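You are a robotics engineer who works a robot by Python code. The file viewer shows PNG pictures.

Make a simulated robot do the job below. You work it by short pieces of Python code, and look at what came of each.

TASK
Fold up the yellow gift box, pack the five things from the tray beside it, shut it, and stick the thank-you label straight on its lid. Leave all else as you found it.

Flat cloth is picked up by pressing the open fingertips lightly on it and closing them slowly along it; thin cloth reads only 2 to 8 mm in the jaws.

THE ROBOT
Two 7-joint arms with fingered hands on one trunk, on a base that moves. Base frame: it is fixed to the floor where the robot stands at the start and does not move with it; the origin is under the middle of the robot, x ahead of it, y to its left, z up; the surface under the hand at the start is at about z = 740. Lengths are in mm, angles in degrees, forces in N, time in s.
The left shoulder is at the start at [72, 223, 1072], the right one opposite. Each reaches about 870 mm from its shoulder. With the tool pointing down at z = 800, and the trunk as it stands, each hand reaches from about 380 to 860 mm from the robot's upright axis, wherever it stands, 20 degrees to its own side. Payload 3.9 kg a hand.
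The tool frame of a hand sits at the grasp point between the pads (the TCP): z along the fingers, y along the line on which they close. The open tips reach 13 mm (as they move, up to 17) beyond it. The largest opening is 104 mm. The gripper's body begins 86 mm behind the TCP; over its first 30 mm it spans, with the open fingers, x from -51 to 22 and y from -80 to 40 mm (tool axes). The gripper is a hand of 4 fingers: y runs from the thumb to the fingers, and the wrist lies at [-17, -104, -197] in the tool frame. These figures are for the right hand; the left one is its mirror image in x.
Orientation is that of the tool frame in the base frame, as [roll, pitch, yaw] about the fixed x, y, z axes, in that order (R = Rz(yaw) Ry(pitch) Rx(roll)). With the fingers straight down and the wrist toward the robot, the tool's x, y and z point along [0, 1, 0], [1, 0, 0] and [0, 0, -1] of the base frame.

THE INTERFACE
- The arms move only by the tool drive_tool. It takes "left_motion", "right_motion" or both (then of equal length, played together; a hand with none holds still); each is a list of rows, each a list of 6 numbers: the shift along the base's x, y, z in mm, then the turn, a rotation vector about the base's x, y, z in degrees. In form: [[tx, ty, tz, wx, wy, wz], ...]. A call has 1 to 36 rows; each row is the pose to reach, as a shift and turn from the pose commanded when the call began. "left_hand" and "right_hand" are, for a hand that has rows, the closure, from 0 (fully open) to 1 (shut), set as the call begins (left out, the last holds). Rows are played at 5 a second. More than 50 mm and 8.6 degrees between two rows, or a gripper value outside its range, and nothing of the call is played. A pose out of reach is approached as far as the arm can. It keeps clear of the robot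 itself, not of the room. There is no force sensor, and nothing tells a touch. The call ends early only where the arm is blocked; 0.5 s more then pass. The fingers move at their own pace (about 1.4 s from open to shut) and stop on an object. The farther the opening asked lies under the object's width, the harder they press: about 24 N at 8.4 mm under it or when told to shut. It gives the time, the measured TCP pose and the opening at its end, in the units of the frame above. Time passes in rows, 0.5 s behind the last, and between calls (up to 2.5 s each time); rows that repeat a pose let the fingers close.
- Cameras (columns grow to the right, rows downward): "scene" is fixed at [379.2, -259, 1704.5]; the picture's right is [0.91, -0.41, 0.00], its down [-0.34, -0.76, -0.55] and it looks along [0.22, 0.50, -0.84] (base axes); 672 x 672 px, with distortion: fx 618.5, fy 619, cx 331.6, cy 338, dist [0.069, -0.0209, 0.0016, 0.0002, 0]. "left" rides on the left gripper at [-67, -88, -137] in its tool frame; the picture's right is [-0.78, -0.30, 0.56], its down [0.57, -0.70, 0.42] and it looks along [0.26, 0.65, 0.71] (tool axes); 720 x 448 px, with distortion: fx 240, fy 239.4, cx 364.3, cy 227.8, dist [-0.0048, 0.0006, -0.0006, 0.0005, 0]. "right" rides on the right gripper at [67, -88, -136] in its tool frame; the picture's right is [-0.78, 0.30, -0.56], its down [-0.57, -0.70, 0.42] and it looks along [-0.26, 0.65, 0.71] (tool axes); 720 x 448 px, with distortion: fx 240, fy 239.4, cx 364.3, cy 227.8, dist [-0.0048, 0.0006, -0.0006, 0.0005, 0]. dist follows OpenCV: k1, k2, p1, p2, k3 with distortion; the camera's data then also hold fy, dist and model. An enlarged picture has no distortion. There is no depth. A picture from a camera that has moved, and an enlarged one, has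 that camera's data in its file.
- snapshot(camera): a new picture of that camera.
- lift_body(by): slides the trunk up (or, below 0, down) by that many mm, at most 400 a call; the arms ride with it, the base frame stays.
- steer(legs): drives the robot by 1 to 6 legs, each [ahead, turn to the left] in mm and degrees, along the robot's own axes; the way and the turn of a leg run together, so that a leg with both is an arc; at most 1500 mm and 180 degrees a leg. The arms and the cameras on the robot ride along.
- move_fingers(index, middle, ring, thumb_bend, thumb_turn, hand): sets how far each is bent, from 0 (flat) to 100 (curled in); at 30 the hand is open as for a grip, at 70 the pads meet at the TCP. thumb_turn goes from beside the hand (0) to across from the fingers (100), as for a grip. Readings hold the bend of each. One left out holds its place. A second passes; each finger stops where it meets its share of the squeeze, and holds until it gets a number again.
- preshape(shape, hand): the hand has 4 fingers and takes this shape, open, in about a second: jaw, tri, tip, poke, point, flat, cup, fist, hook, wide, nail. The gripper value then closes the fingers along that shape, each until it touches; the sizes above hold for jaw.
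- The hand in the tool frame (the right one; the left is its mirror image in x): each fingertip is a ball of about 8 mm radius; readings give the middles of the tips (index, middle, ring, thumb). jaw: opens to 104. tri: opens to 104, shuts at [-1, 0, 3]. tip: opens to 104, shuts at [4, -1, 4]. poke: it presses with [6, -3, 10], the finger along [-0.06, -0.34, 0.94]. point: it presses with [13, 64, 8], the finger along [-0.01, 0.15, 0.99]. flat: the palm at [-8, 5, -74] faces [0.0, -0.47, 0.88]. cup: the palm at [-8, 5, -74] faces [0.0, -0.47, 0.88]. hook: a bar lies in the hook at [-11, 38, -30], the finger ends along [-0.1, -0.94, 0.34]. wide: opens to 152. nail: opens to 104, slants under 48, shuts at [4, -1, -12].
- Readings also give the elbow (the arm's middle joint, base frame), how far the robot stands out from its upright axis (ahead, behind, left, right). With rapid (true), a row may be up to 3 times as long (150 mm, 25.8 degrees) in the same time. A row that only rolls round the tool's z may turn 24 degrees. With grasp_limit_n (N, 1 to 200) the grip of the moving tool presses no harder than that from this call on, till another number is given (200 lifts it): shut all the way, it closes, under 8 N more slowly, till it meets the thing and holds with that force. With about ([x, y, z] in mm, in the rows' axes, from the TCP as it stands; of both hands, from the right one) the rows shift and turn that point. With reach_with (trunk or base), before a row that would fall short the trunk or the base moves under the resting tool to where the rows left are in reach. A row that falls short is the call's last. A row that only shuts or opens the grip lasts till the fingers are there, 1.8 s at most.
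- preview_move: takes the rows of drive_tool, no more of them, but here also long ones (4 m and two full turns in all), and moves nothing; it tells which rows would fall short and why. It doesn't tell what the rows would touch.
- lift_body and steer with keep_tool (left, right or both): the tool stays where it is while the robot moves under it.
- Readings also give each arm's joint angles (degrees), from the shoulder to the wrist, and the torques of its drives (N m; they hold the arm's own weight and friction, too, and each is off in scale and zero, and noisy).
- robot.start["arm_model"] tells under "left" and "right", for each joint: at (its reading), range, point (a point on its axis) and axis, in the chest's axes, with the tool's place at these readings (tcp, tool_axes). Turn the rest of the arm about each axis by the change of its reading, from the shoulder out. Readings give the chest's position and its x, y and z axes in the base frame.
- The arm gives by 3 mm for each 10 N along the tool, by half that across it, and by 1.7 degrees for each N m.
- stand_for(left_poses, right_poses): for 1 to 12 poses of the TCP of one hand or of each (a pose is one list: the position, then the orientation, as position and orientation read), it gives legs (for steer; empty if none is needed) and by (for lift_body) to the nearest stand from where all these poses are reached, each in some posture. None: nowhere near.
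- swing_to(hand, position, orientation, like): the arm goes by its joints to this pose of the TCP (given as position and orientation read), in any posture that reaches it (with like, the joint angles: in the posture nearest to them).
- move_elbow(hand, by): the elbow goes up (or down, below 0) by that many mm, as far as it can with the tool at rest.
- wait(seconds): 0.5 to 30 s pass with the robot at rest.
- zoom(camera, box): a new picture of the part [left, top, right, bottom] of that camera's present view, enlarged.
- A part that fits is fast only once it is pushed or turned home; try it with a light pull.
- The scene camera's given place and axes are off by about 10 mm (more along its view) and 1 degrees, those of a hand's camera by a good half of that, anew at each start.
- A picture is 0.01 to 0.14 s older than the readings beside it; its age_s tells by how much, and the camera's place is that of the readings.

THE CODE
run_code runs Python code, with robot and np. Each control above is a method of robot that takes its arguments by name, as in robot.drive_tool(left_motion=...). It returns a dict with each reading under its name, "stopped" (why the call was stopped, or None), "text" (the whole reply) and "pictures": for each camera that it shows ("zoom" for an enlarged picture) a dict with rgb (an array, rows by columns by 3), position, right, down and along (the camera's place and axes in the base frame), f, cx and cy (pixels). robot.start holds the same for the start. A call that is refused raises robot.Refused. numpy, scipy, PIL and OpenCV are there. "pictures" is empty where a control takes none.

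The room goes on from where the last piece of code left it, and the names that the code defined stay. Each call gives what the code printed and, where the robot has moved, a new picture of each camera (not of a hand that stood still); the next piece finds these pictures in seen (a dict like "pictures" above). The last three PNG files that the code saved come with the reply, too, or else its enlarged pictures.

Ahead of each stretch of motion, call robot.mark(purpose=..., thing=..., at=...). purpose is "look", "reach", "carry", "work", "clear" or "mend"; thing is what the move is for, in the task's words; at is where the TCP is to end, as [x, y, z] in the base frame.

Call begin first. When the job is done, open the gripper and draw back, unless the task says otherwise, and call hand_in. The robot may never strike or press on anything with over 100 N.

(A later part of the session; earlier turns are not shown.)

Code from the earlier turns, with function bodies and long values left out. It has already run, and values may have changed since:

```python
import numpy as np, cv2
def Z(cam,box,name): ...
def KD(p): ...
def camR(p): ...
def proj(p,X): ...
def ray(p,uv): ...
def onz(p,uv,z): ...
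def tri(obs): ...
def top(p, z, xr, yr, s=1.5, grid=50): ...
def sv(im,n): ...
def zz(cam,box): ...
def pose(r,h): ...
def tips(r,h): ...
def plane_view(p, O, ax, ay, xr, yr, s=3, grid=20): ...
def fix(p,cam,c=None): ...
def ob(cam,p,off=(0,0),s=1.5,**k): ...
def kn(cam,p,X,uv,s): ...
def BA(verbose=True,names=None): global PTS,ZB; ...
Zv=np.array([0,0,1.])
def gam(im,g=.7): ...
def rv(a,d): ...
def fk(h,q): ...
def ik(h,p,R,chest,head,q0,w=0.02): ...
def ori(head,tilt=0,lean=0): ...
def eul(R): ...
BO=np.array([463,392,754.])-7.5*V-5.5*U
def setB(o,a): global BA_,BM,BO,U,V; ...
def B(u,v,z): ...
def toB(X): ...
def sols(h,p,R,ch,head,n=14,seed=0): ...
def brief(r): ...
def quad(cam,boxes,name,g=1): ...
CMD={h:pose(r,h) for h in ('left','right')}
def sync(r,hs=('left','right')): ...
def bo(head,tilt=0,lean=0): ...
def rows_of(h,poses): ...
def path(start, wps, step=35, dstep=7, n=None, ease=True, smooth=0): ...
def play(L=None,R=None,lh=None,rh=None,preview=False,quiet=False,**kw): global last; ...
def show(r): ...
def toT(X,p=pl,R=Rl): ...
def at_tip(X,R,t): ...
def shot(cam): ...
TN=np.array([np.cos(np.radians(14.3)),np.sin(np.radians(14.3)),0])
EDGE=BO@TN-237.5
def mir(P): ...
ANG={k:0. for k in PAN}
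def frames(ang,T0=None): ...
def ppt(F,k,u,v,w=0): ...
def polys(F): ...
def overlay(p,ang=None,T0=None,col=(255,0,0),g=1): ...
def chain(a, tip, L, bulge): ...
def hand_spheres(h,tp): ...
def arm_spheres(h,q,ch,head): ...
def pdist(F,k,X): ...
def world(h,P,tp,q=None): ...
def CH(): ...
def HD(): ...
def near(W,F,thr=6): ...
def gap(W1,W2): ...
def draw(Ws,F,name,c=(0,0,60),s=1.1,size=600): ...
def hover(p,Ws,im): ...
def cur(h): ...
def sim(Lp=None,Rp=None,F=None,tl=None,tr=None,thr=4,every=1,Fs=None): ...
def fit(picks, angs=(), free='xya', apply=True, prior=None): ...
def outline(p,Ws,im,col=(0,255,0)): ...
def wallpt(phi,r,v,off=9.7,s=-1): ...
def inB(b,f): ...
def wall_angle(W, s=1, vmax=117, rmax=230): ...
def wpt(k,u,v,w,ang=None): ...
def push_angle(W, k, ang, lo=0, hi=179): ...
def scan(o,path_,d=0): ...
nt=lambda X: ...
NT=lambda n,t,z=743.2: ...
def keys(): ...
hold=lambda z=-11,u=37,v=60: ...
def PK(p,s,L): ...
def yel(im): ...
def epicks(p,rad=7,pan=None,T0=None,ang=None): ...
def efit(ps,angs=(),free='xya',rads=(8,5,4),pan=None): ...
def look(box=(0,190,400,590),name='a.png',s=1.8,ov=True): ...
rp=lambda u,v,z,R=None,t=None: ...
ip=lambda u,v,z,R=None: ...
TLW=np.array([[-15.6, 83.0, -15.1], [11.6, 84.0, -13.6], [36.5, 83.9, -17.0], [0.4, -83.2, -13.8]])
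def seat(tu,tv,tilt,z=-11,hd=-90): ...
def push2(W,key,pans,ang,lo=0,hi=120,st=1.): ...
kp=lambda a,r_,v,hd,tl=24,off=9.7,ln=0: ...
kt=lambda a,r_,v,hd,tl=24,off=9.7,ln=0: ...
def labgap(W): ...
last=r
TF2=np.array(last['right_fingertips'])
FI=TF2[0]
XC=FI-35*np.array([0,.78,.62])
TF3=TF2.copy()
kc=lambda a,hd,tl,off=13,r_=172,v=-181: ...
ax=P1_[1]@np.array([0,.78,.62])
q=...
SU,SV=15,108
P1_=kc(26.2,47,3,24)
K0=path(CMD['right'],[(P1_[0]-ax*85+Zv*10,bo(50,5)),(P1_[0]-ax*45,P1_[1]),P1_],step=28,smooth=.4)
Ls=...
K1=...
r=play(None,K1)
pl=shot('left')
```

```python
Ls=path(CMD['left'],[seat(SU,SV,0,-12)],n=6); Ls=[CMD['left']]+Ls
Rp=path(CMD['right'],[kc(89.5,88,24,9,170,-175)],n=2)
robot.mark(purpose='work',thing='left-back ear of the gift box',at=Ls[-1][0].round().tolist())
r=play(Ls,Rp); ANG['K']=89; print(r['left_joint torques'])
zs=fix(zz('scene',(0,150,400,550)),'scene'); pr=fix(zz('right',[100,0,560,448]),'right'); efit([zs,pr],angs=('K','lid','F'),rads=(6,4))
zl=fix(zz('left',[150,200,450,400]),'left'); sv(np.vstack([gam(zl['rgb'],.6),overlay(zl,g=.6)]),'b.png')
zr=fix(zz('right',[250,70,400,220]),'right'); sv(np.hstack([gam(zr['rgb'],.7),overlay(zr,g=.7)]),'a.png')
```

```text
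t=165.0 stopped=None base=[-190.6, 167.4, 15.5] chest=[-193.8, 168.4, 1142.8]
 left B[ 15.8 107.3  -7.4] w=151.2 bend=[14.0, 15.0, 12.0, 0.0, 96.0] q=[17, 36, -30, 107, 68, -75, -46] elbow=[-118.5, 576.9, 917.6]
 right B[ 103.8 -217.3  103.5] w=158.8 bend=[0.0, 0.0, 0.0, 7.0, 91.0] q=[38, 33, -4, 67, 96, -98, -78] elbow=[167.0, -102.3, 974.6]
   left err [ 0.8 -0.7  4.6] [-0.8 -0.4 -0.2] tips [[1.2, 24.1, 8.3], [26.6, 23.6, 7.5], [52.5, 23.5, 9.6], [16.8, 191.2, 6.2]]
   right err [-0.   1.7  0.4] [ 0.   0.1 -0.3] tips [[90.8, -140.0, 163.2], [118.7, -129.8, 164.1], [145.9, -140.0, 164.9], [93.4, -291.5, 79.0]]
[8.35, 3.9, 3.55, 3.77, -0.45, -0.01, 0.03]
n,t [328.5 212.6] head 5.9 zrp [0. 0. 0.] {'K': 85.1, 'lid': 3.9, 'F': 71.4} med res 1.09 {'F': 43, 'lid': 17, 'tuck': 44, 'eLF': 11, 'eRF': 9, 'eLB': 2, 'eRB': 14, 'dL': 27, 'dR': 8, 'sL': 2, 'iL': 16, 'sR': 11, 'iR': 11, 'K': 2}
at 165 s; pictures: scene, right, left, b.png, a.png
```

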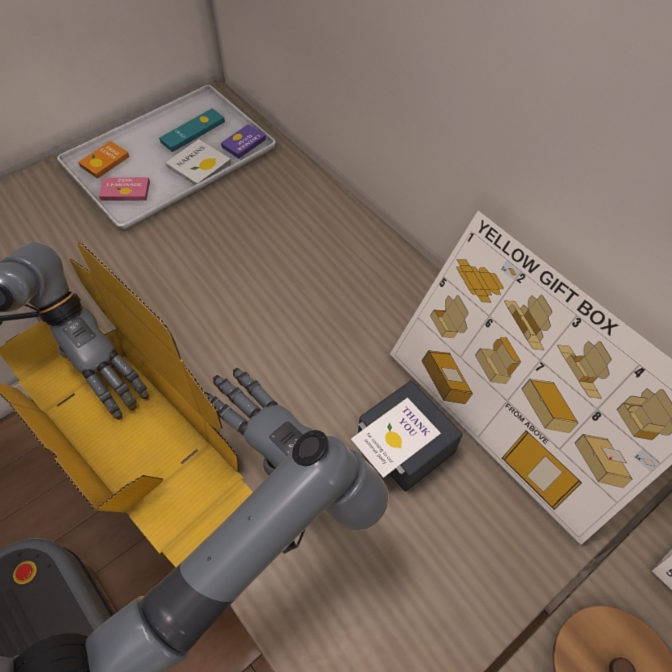

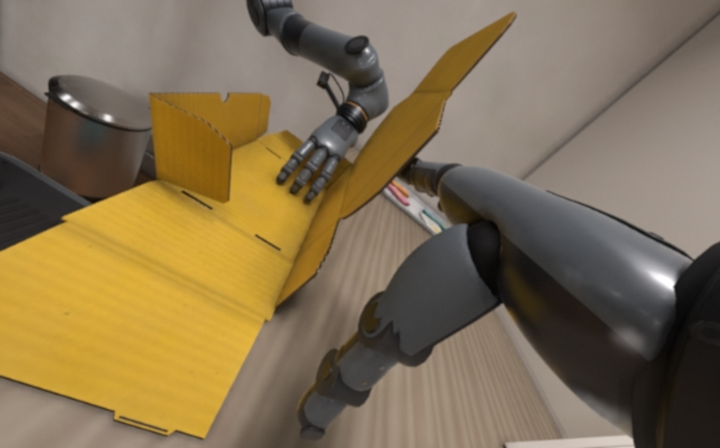

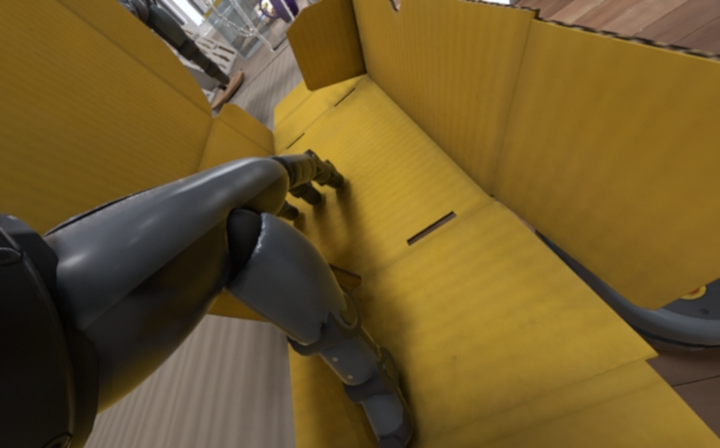

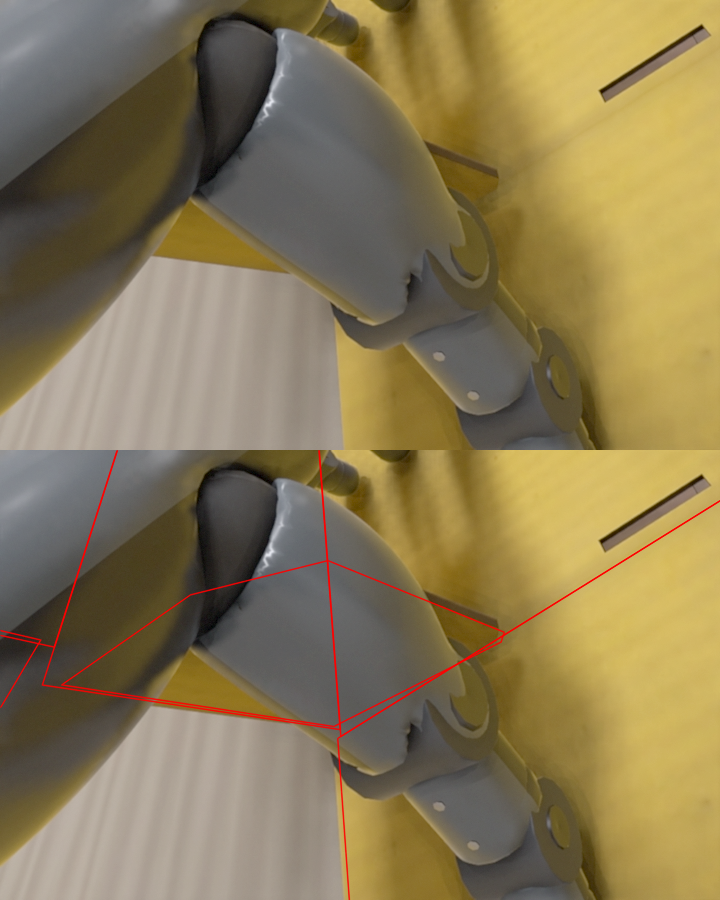

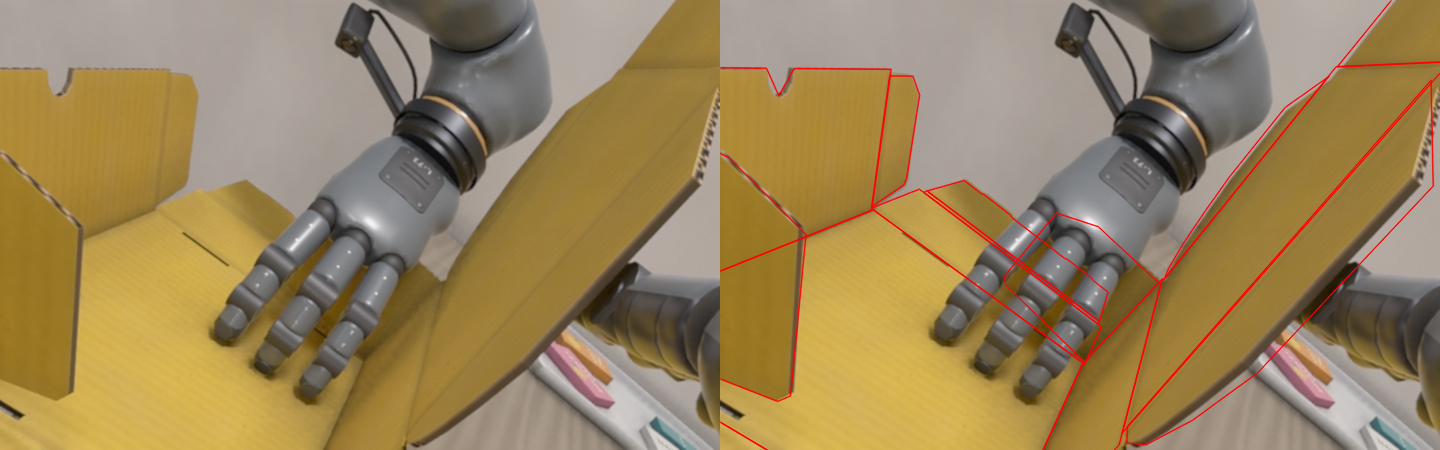

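```python
Rp=path(CMD['right'],[kc(77,86,18,11,160,-178)],n=4)
robot.mark(purpose='clear',thing='back wall and lid of the gift box',at=Rp[-1][0].round().tolist())
r=play(None,Rp); ANG.update(K=84,lid=0)
zs=fix(zz('scene',(0,150,400,550)),'scene'); pr=fix(zz('right',[100,0,560,448]),'right'); efit([zs,pr],angs=('K','lid','F'),rads=(12,8,5,4))
sv(cv2.resize(overlay(pr),None,fx=1.6,fy=1.6),'a.png')
```

```text
t=167.0 stopped=None base=[-190.6, 167.4, 15.5] chest=[-193.8, 168.1, 1142.8]
 left B[ 15.8 107.   -7.4] w=151.2 bend=[14.0, 16.0, 12.0, 0.0, 96.0] q=[17, 36, -30, 107, 68, -75, -45] elbow=[-118.5, 576.9, 917.6]
 right B[ 137.6 -230.    91.6] w=160.3 bend=[0.0, 0.0, 0.0, 7.0, 91.0] q=[44, 33, -8, 58, 90, -96, -80] elbow=[186.5, -83.4, 994.7]
   left err [ 0.7 -1.2  4.6] [-0.7 -0.4 -0.2] tips [[2.2, 23.7, 8.2], [27.6, 23.5, 7.4], [53.4, 23.6, 9.5], [15.9, 190.9, 6.4]]
   right err [-0.5 -0.8  0.1] [-0.  -0.2 -0. ] tips [[125.8, -144.7, 144.3], [155.3, -137.1, 142.8], [182.2, -148.0, 144.7], [124.9, -306.0, 75.0]]
n,t [326.9 212.6] head 6.0 zrp [0. 0. 0.] {'K': 71.3, 'lid': 21.2, 'F': 72.2} med res 0.84 {'F': 43, 'K': 1, 'lid': 15, 'eLF': 12, 'eRF': 9, 'eLB': 4, 'eRB': 15, 'dL': 7, 'dR': 10, 'iL': 16, 'sR': 11, 'sL': 1, 'iR': 9}
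at 167 s; pictures: scene, right, a.png
```

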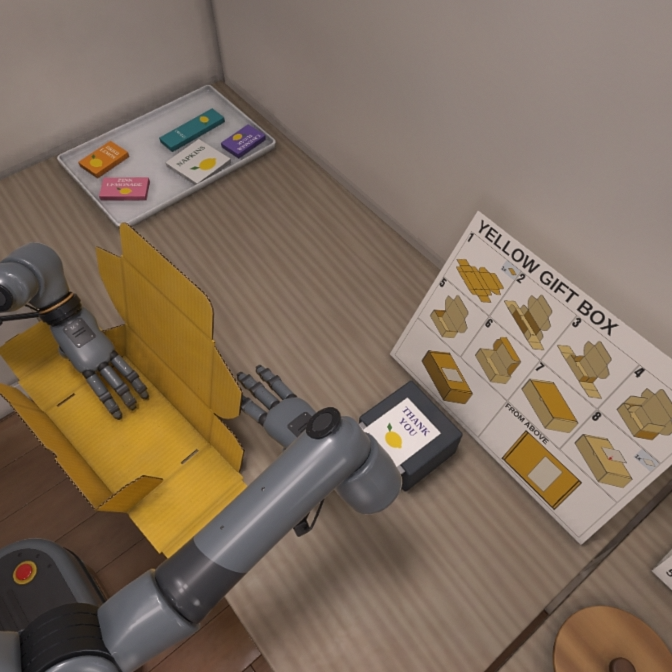

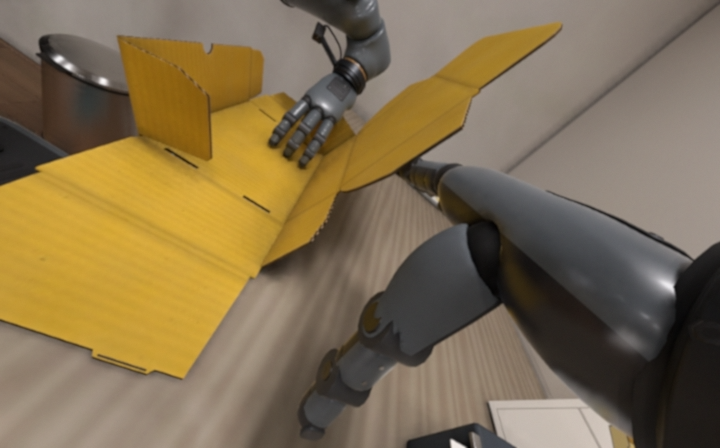

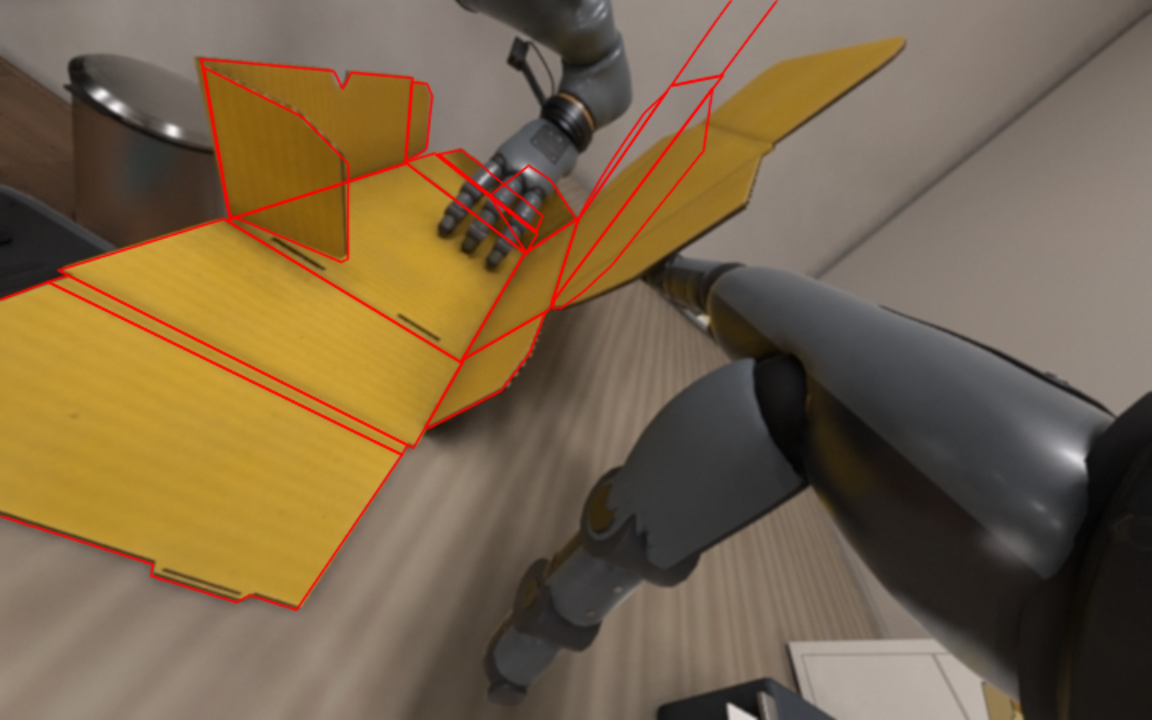

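```python
ANG.update(K=73,lid=2)
efit([zs,pr],angs=('K','lid','F'),rads=(8,5,4))
zl=fix(zz('left',[150,200,450,400]),'left'); sv(cv2.resize(np.vstack([gam(zl['rgb'],.6),overlay(zl,g=.6)]),None,fx=1.3,fy=1.3),'b.png')
zr=fix(zz('right',[250,50,400,180]),'right'); sv(np.hstack([gam(zr['rgb'],.6),overlay(zr,g=.6)]),'a.png')
z3=fix(zz('scene',[30,280,160,410]),'scene'); sv(np.hstack([gam(z3['rgb'],.6),outline(z3,[cur('left')],overlay(z3,g=.6))]),'c.png')
print(near(cur('left'),frames(ANG),5))
```

```text
n,t [327.6 211.6] head 5.9 zrp [0. 0. 0.] {'K': 72.8, 'lid': 3.4, 'F': 71.9} med res 0.57 {'F': 44, 'tuck': 50, 'eLF': 12, 'eRF': 10, 'eLB': 4, 'eRB': 15, 'dL': 30, 'dR': 11, 'iL': 15, 'sR': 14, 'lid': 6, 'sL': 2, 'iR': 6}
{'base/idxT': 0.5, 'base/midT': -0.3, 'base/ringT': 1.8, 'eLB/thB': -4.7, 'eLB/palm': -9.2, 'sL/thT': -1.4, 'pL/thT': 4.7, 'table/idxT': 2.5, 'table/midT': 1.7, 'table/ringT': 3.8, 'table/thT': 0.6}
at 167 s; pictures: b.png, a.png, c.png
```

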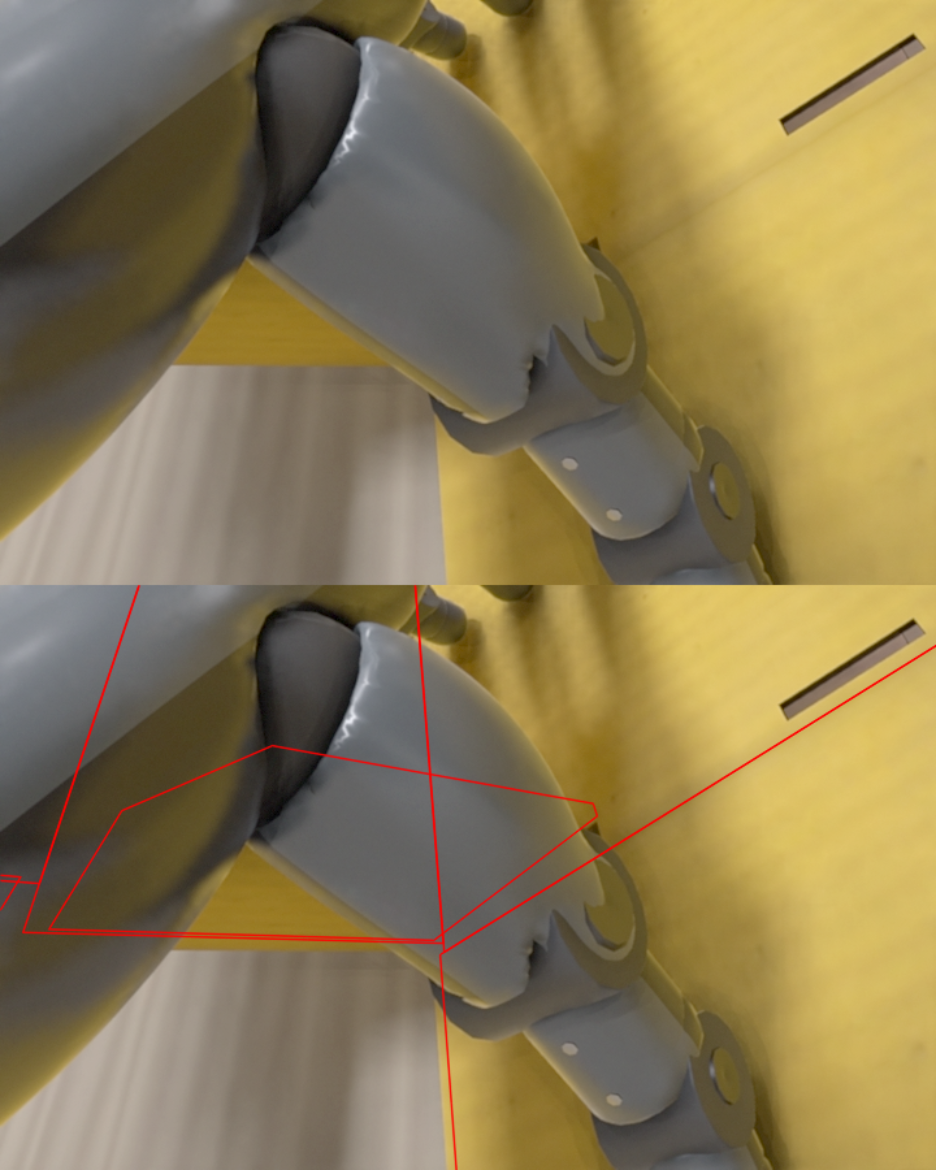

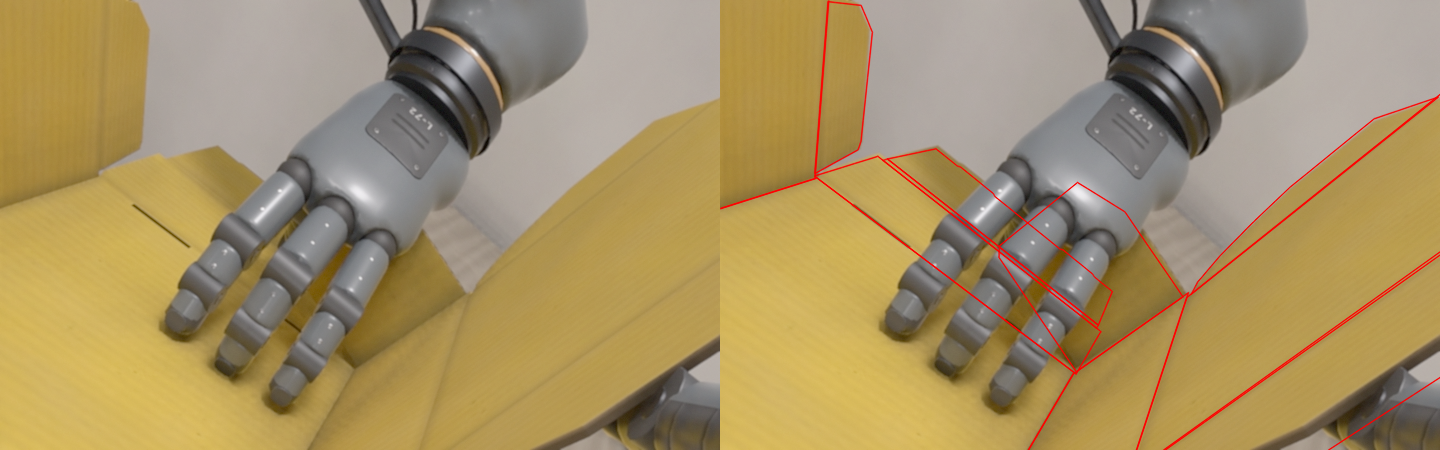

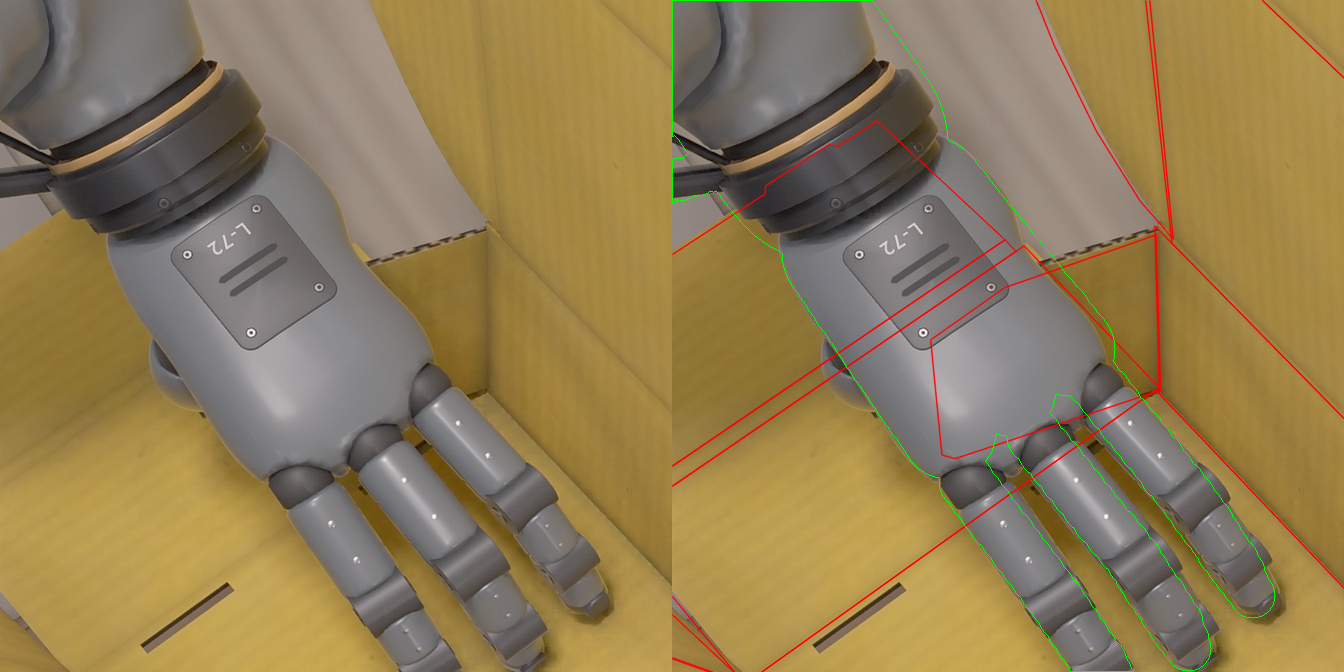

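```python
Rp=path(CMD['right'],[kc(85,88,23,9,168,-175),kc(93,88,24,9,170,-175)],n=5)
S2=(20,128)
Ls=[CMD['left']]*2+[seat(SU,SV,-3,-10.5),seat(SU,SV,-7,-8.5),seat(17,116,-8,-8.3),seat(19.5,125,-8,-8.3),seat(*S2,-7,-9),seat(*S2,-4.5,-11),seat(*S2,-2,-12),seat(*S2,0,-12.5)]
# the seat is laid out from the box pose of that time; keep the first rows at the hand's present place
d0=CMD['left'][0]-seat(SU,SV,0,-12)[0]; print(d0@BM)
Ls=Ls[:2]+[(p+d0*w,R) for (p,R),w in zip(Ls[2:],(1,1,.6,.2,0,0,0,0))]
robot.mark(purpose='mend',thing='left-back ear of the gift box',at=Ls[-1][0].round().tolist())
r=play(Ls,Rp); ANG.update(K=89,lid=4); print(r['left_joint torques'])
zs=fix(zz('scene',(0,150,400,550)),'scene'); pr=fix(zz('right',[100,0,560,448]),'right'); efit([zs,pr],angs=('K','lid','F'),rads=(8,5,4))
zl=fix(zz('left',[150,170,450,370]),'left'); sv(np.vstack([gam(zl['rgb'],.6),overlay(zl,g=.6)]),'b.png')
z3=fix(zz('scene',[20,270,160,410]),'scene'); sv(np.hstack([gam(z3['rgb'],.6),overlay(z3,g=.6)]),'c.png')
```

```text
[1.2 1.1 0. ]
t=169.3 stopped=None base=[-190.6, 167.4, 15.5] chest=[-194.9, 169.1, 1142.3]
 left B[ 19.8 125.8  -6.5] w=150.9 bend=[14.0, 16.0, 12.0, 0.0, 96.0] q=[17, 37, -28, 107, 70, -75, -48] elbow=[-122.3, 586.5, 923.6]
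 right B[  94.5 -218.3  104.6] w=160.1 bend=[0.0, 0.0, 0.0, 7.0, 91.0] q=[34, 35, -4, 72, 97, -97, -76] elbow=[154.6, -117.1, 968.6]
   left err [-0.2 -2.2  6. ] [-0.5 -1.  -0.3] tips [[4.9, 42.6, 8.6], [31.0, 42.1, 7.6], [56.2, 41.8, 10.5], [20.8, 209.6, 7.6]]
   right err [1.  0.7 1.2] [-0.1 -0.1  0.3] tips [[79.2, -139.5, 165.7], [108.4, -130.5, 165.1], [135.7, -140.5, 166.0], [84.9, -292.6, 80.2]]
[7.47, 4.91, 3.54, 1.97, -1.04, -0.37, 0.11]
n,t [322.5 209.6] head 4.4 zrp [0. 0. 0.] {'K': 80.1, 'lid': 12.9, 'F': 71.5} med res 2.15 {'F': 26, 'K': 13, 'lid': 46, 'tuck': 5, 'eLF': 10, 'eRF': 8, 'eLB': 3, 'eRB': 1, 'dL': 10, 'dR': 3, 'sR': 4, 'pL': 1, 'iL': 8}
at 169 s; pictures: scene, right, left, b.png, c.png
```

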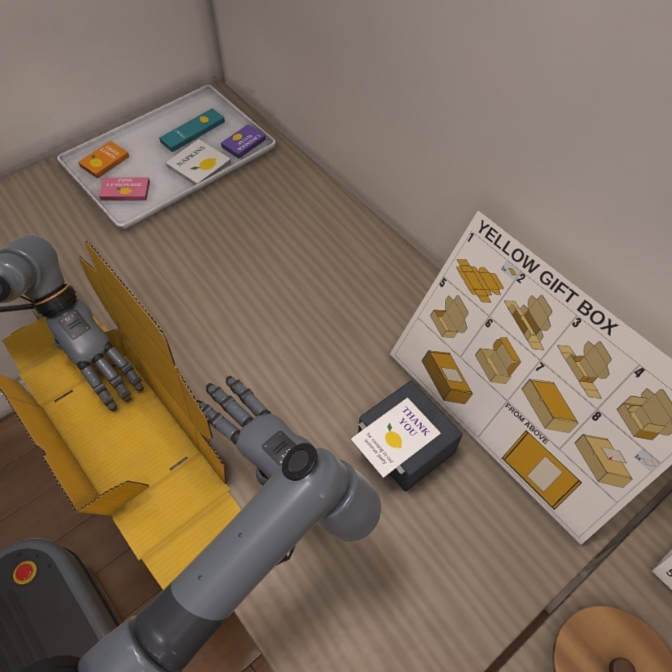

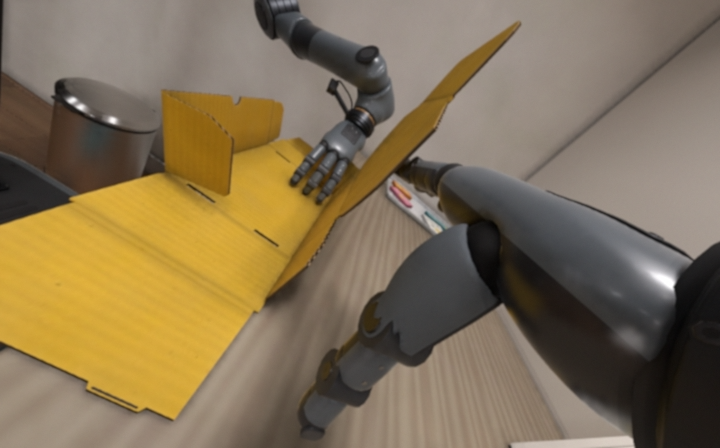

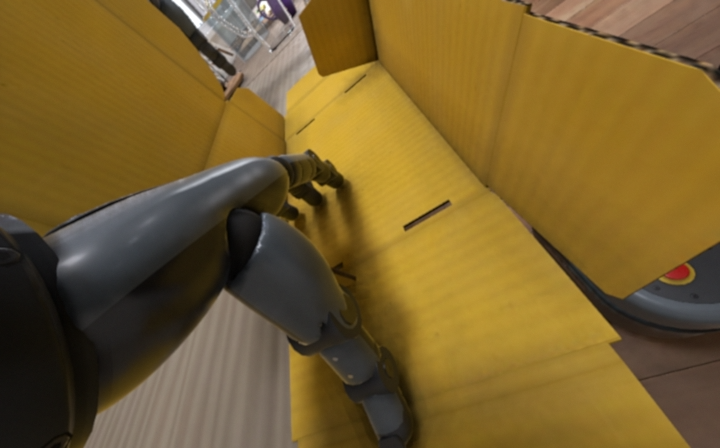

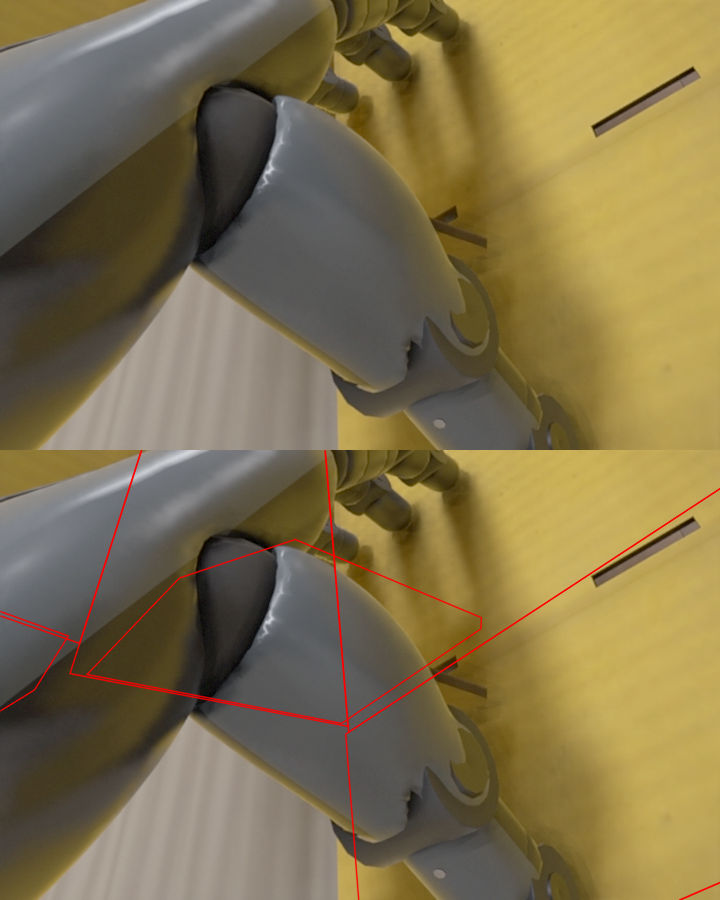

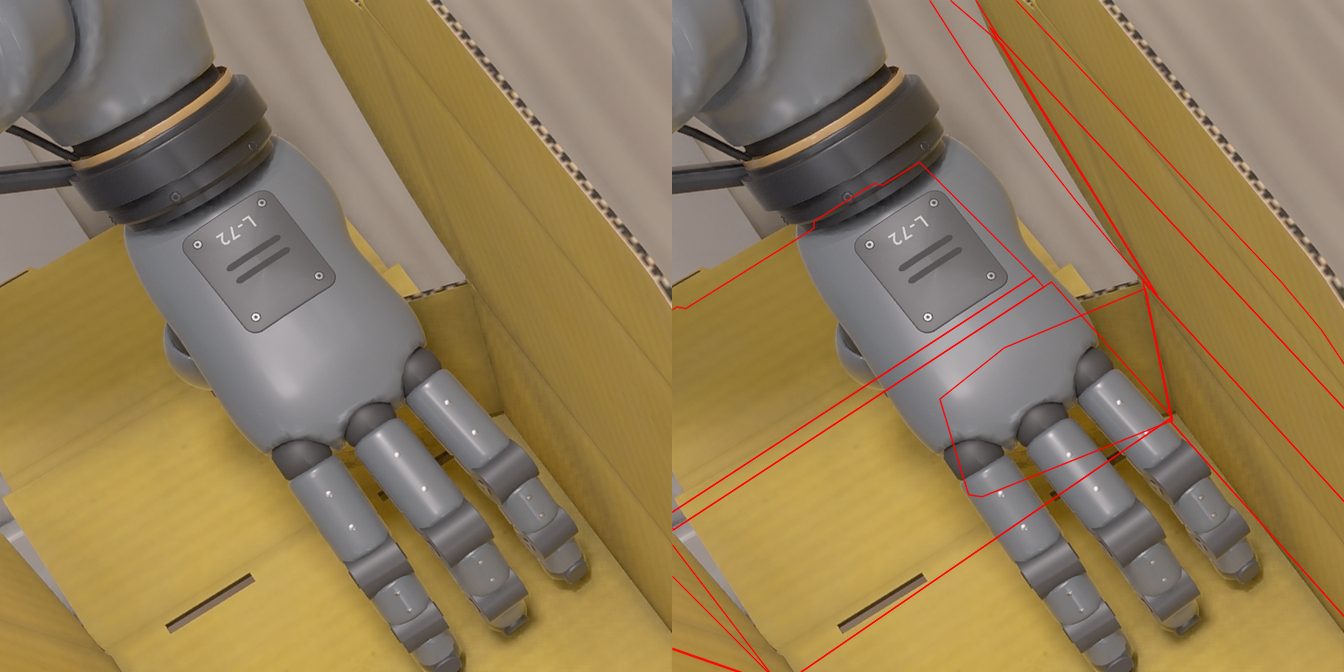

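```python
zs=fix(zz('scene',(0,220,400,620)),'scene'); sv(cv2.resize(zs['rgb'],None,fx=2,fy=2,interpolation=cv2.INTER_CUBIC),'a.png')
sv(cv2.resize(pr['rgb'],None,fx=2,fy=2,interpolation=cv2.INTER_CUBIC),'b.png')
```

```text
at 169 s; pictures: a.png, b.png
```

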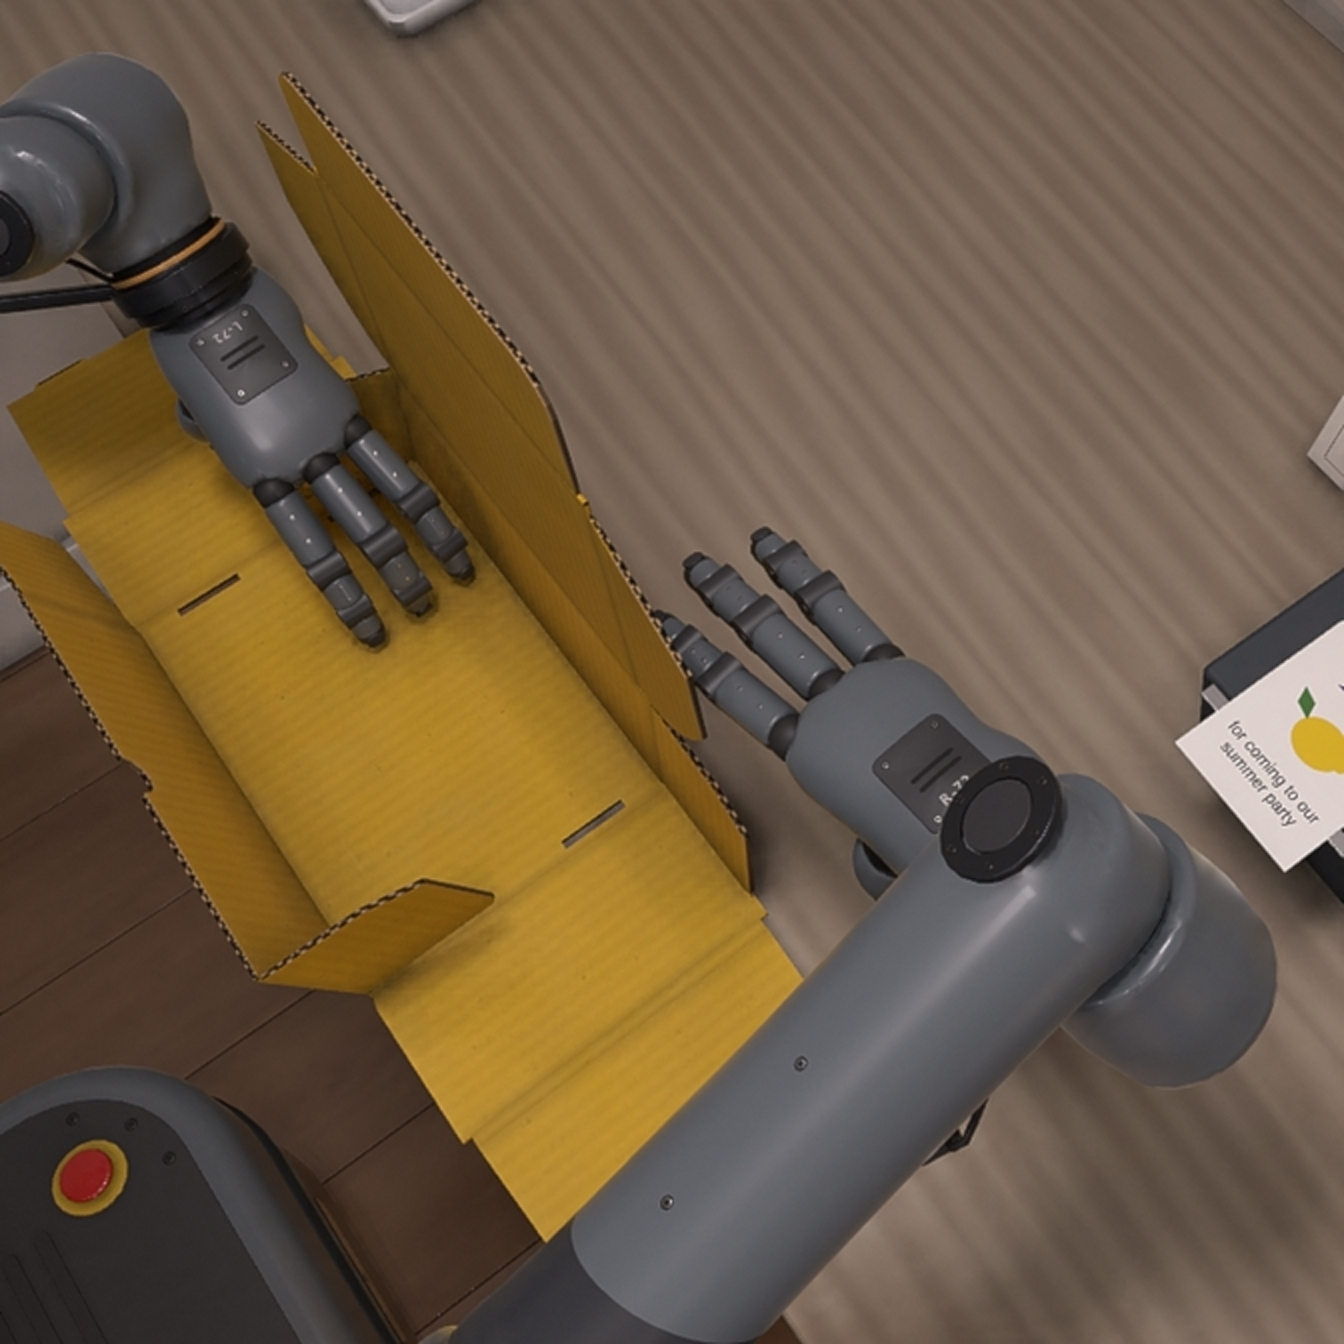

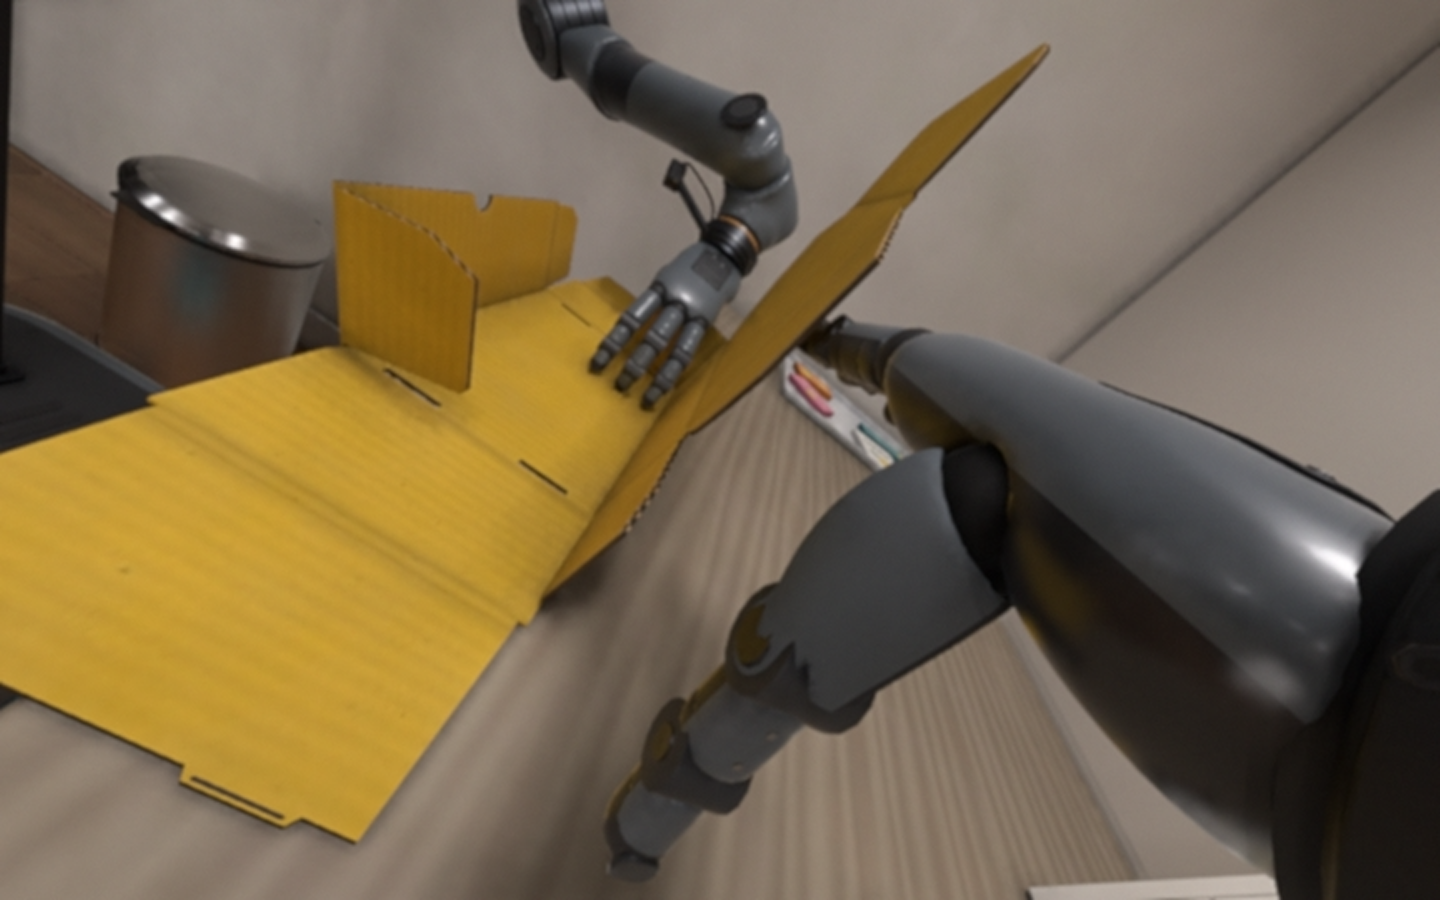

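```python
pk=PK(zs,2,[('iL',-73.2,287.5,8,407),('sL',-80.4,203,65,522),('sR',-80.4,-203,463,1143),('sR',80.4,-203,768,913),('F',-160,-117.7,258,980),('dL',283.3,181.2,258,122),('lid',314,-110,584,497),('K',160,117.7,388,369),('K',160,-117.7,652,707)])
pk+=PK(pr,2,[('iR',73.2,-287.5,358,842),('sR',-80.4,-203,148,401),('sR',80.4,-203,528,625),('F',-160,-117.7,334,182),('lid',314,-110,916,192),('dR',283.3,-181.2,881,259),('K',160,-117.7,690,433)])
fit(pk,angs=('K','lid','F','dR'))
efit([zs,pr],angs=('K','lid','F','dR'),rads=(5,4))
fit(PK(zl,1,[('eLB',86.5,192.2,486,245)]),angs=('eLB',),free='')
print(toB(tips(last,'left')),toB(pose(last,'left')[0]),'edge u at v=0',(EDGE-BO@TN))
sv(np.vstack([gam(zl['rgb'],.6),overlay(zl,g=.6)]),'b.png'); sv(cv2.resize(overlay(zs),None,fx=1.8,fy=1.8,interpolation=cv2.INTER_CUBIC),'a.png')
```

```text
shift [-2.4  8.1  0.   0.   0.  -3.5] {'K': np.float64(84.2), 'lid': np.float64(2.1), 'F': np.float64(69.2), 'dR': np.float64(3.1)} res mm [0.3 1.7 0.7 0.3 1.7 1.6 2.  1.8 4.  2.7 1.7 3.3 1.1 3.6 0.8 4.9]
n,t [317.  217.7] head 1.0 zrp [0. 0. 0.] {'K': 82.8, 'lid': 4.3, 'F': 72.4, 'dR': 3.2} med res 0.90 {'F': 43, 'K': 7, 'lid': 22, 'tuck': 40, 'eLF': 12, 'eRF': 10, 'eLB': 3, 'eRB': 14, 'dL': 26, 'dR': 23, 'sL': 2, 'iL': 17, 'sR': 13, 'iR': 16, 'pL': 2}
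shift [0. 0. 0. 0. 0. 0.] {'eLB': np.float64(71.6)} res mm [1.4]
[[ 11.7  36.6   8.6]
 [ 37.7  38.3   7.6]
 [ 62.8  40.2  10.5]
 [ 13.2 204.3   7.6]] [ 19.4 120.7  -6.5] edge u at v=0 -7.375497383410959
at 169 s; pictures: b.png, a.png
```

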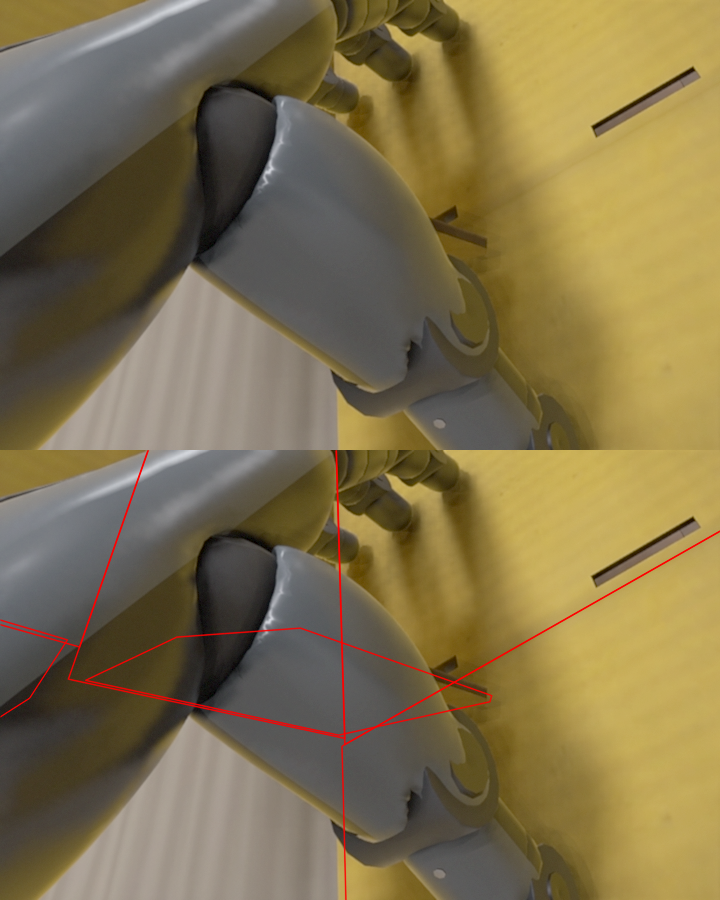

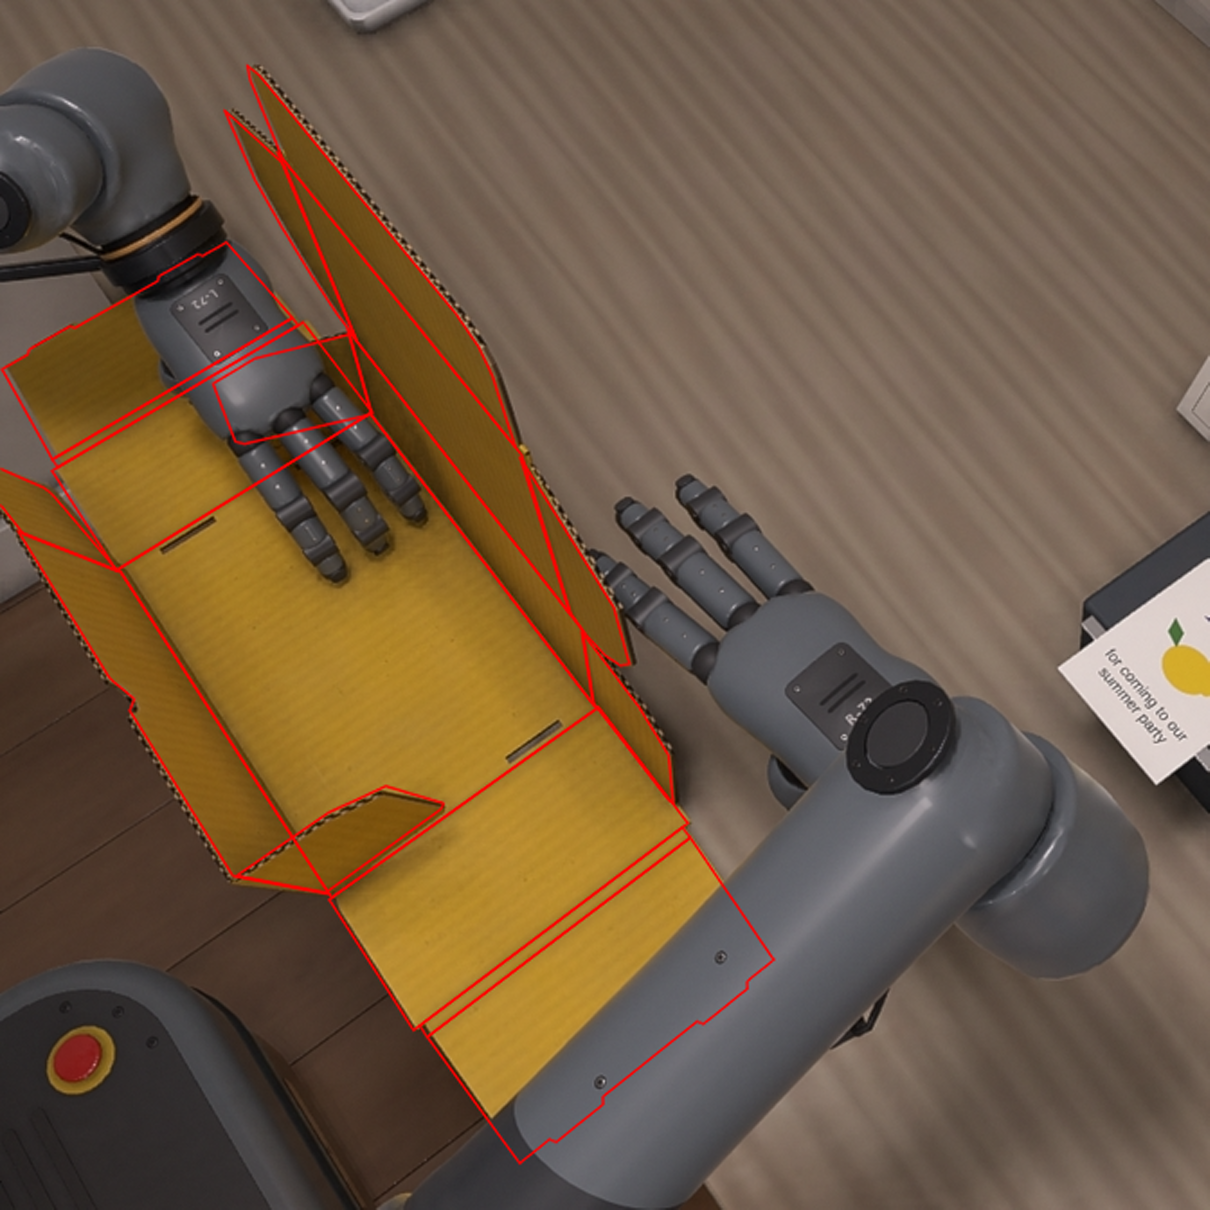

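```python
Rp=path(CMD['right'],[kc(75,90,17,11,158,-178)],n=4)
robot.mark(purpose='clear',thing='back wall and lid of the gift box',at=Rp[-1][0].round().tolist())
r=play(None,Rp); ANG.update(K=80,lid=0,dR=0)
zs=fix(zz('scene',(0,200,400,600)),'scene'); pr=fix(zz('right',[100,0,560,448]),'right')
sv(cv2.resize(overlay(pr),None,fx=2,fy=2),'a.png'); sv(cv2.resize(overlay(zs),None,fx=1.8,fy=1.8,interpolation=cv2.INTER_CUBIC),'b.png')
```

```text
t=170.6 stopped=None base=[-190.6, 167.4, 15.5] chest=[-195.1, 169.0, 1142.2]
 left B[ 19.5 120.5  -6.6] w=151.3 bend=[14.0, 16.0, 12.0, 0.0, 96.0] q=[17, 37, -28, 107, 70, -76, -48] elbow=[-122.3, 586.5, 923.6]
 right B[ 146.3 -231.7   89.8] w=160.4 bend=[0.0, 0.0, 0.0, 7.0, 91.0] q=[38, 35, -8, 68, 91, -94, -76] elbow=[168.1, -109.4, 979.8]
   left err [ 0.  -2.5  5.9] [-0.3 -1.  -0.3] tips [[11.8, 36.3, 8.4], [37.3, 38.6, 6.6], [62.9, 39.9, 10.2], [13.3, 204.1, 7.6]]
   right err [-0.2 -2.4  1.1] [ 0.1 -0.1 -0.1] tips [[128.8, -146.6, 141.2], [157.7, -137.0, 139.5], [185.3, -146.0, 141.5], [138.7, -308.6, 74.4]]
at 171 s; pictures: scene, right, a.png, b.png
```

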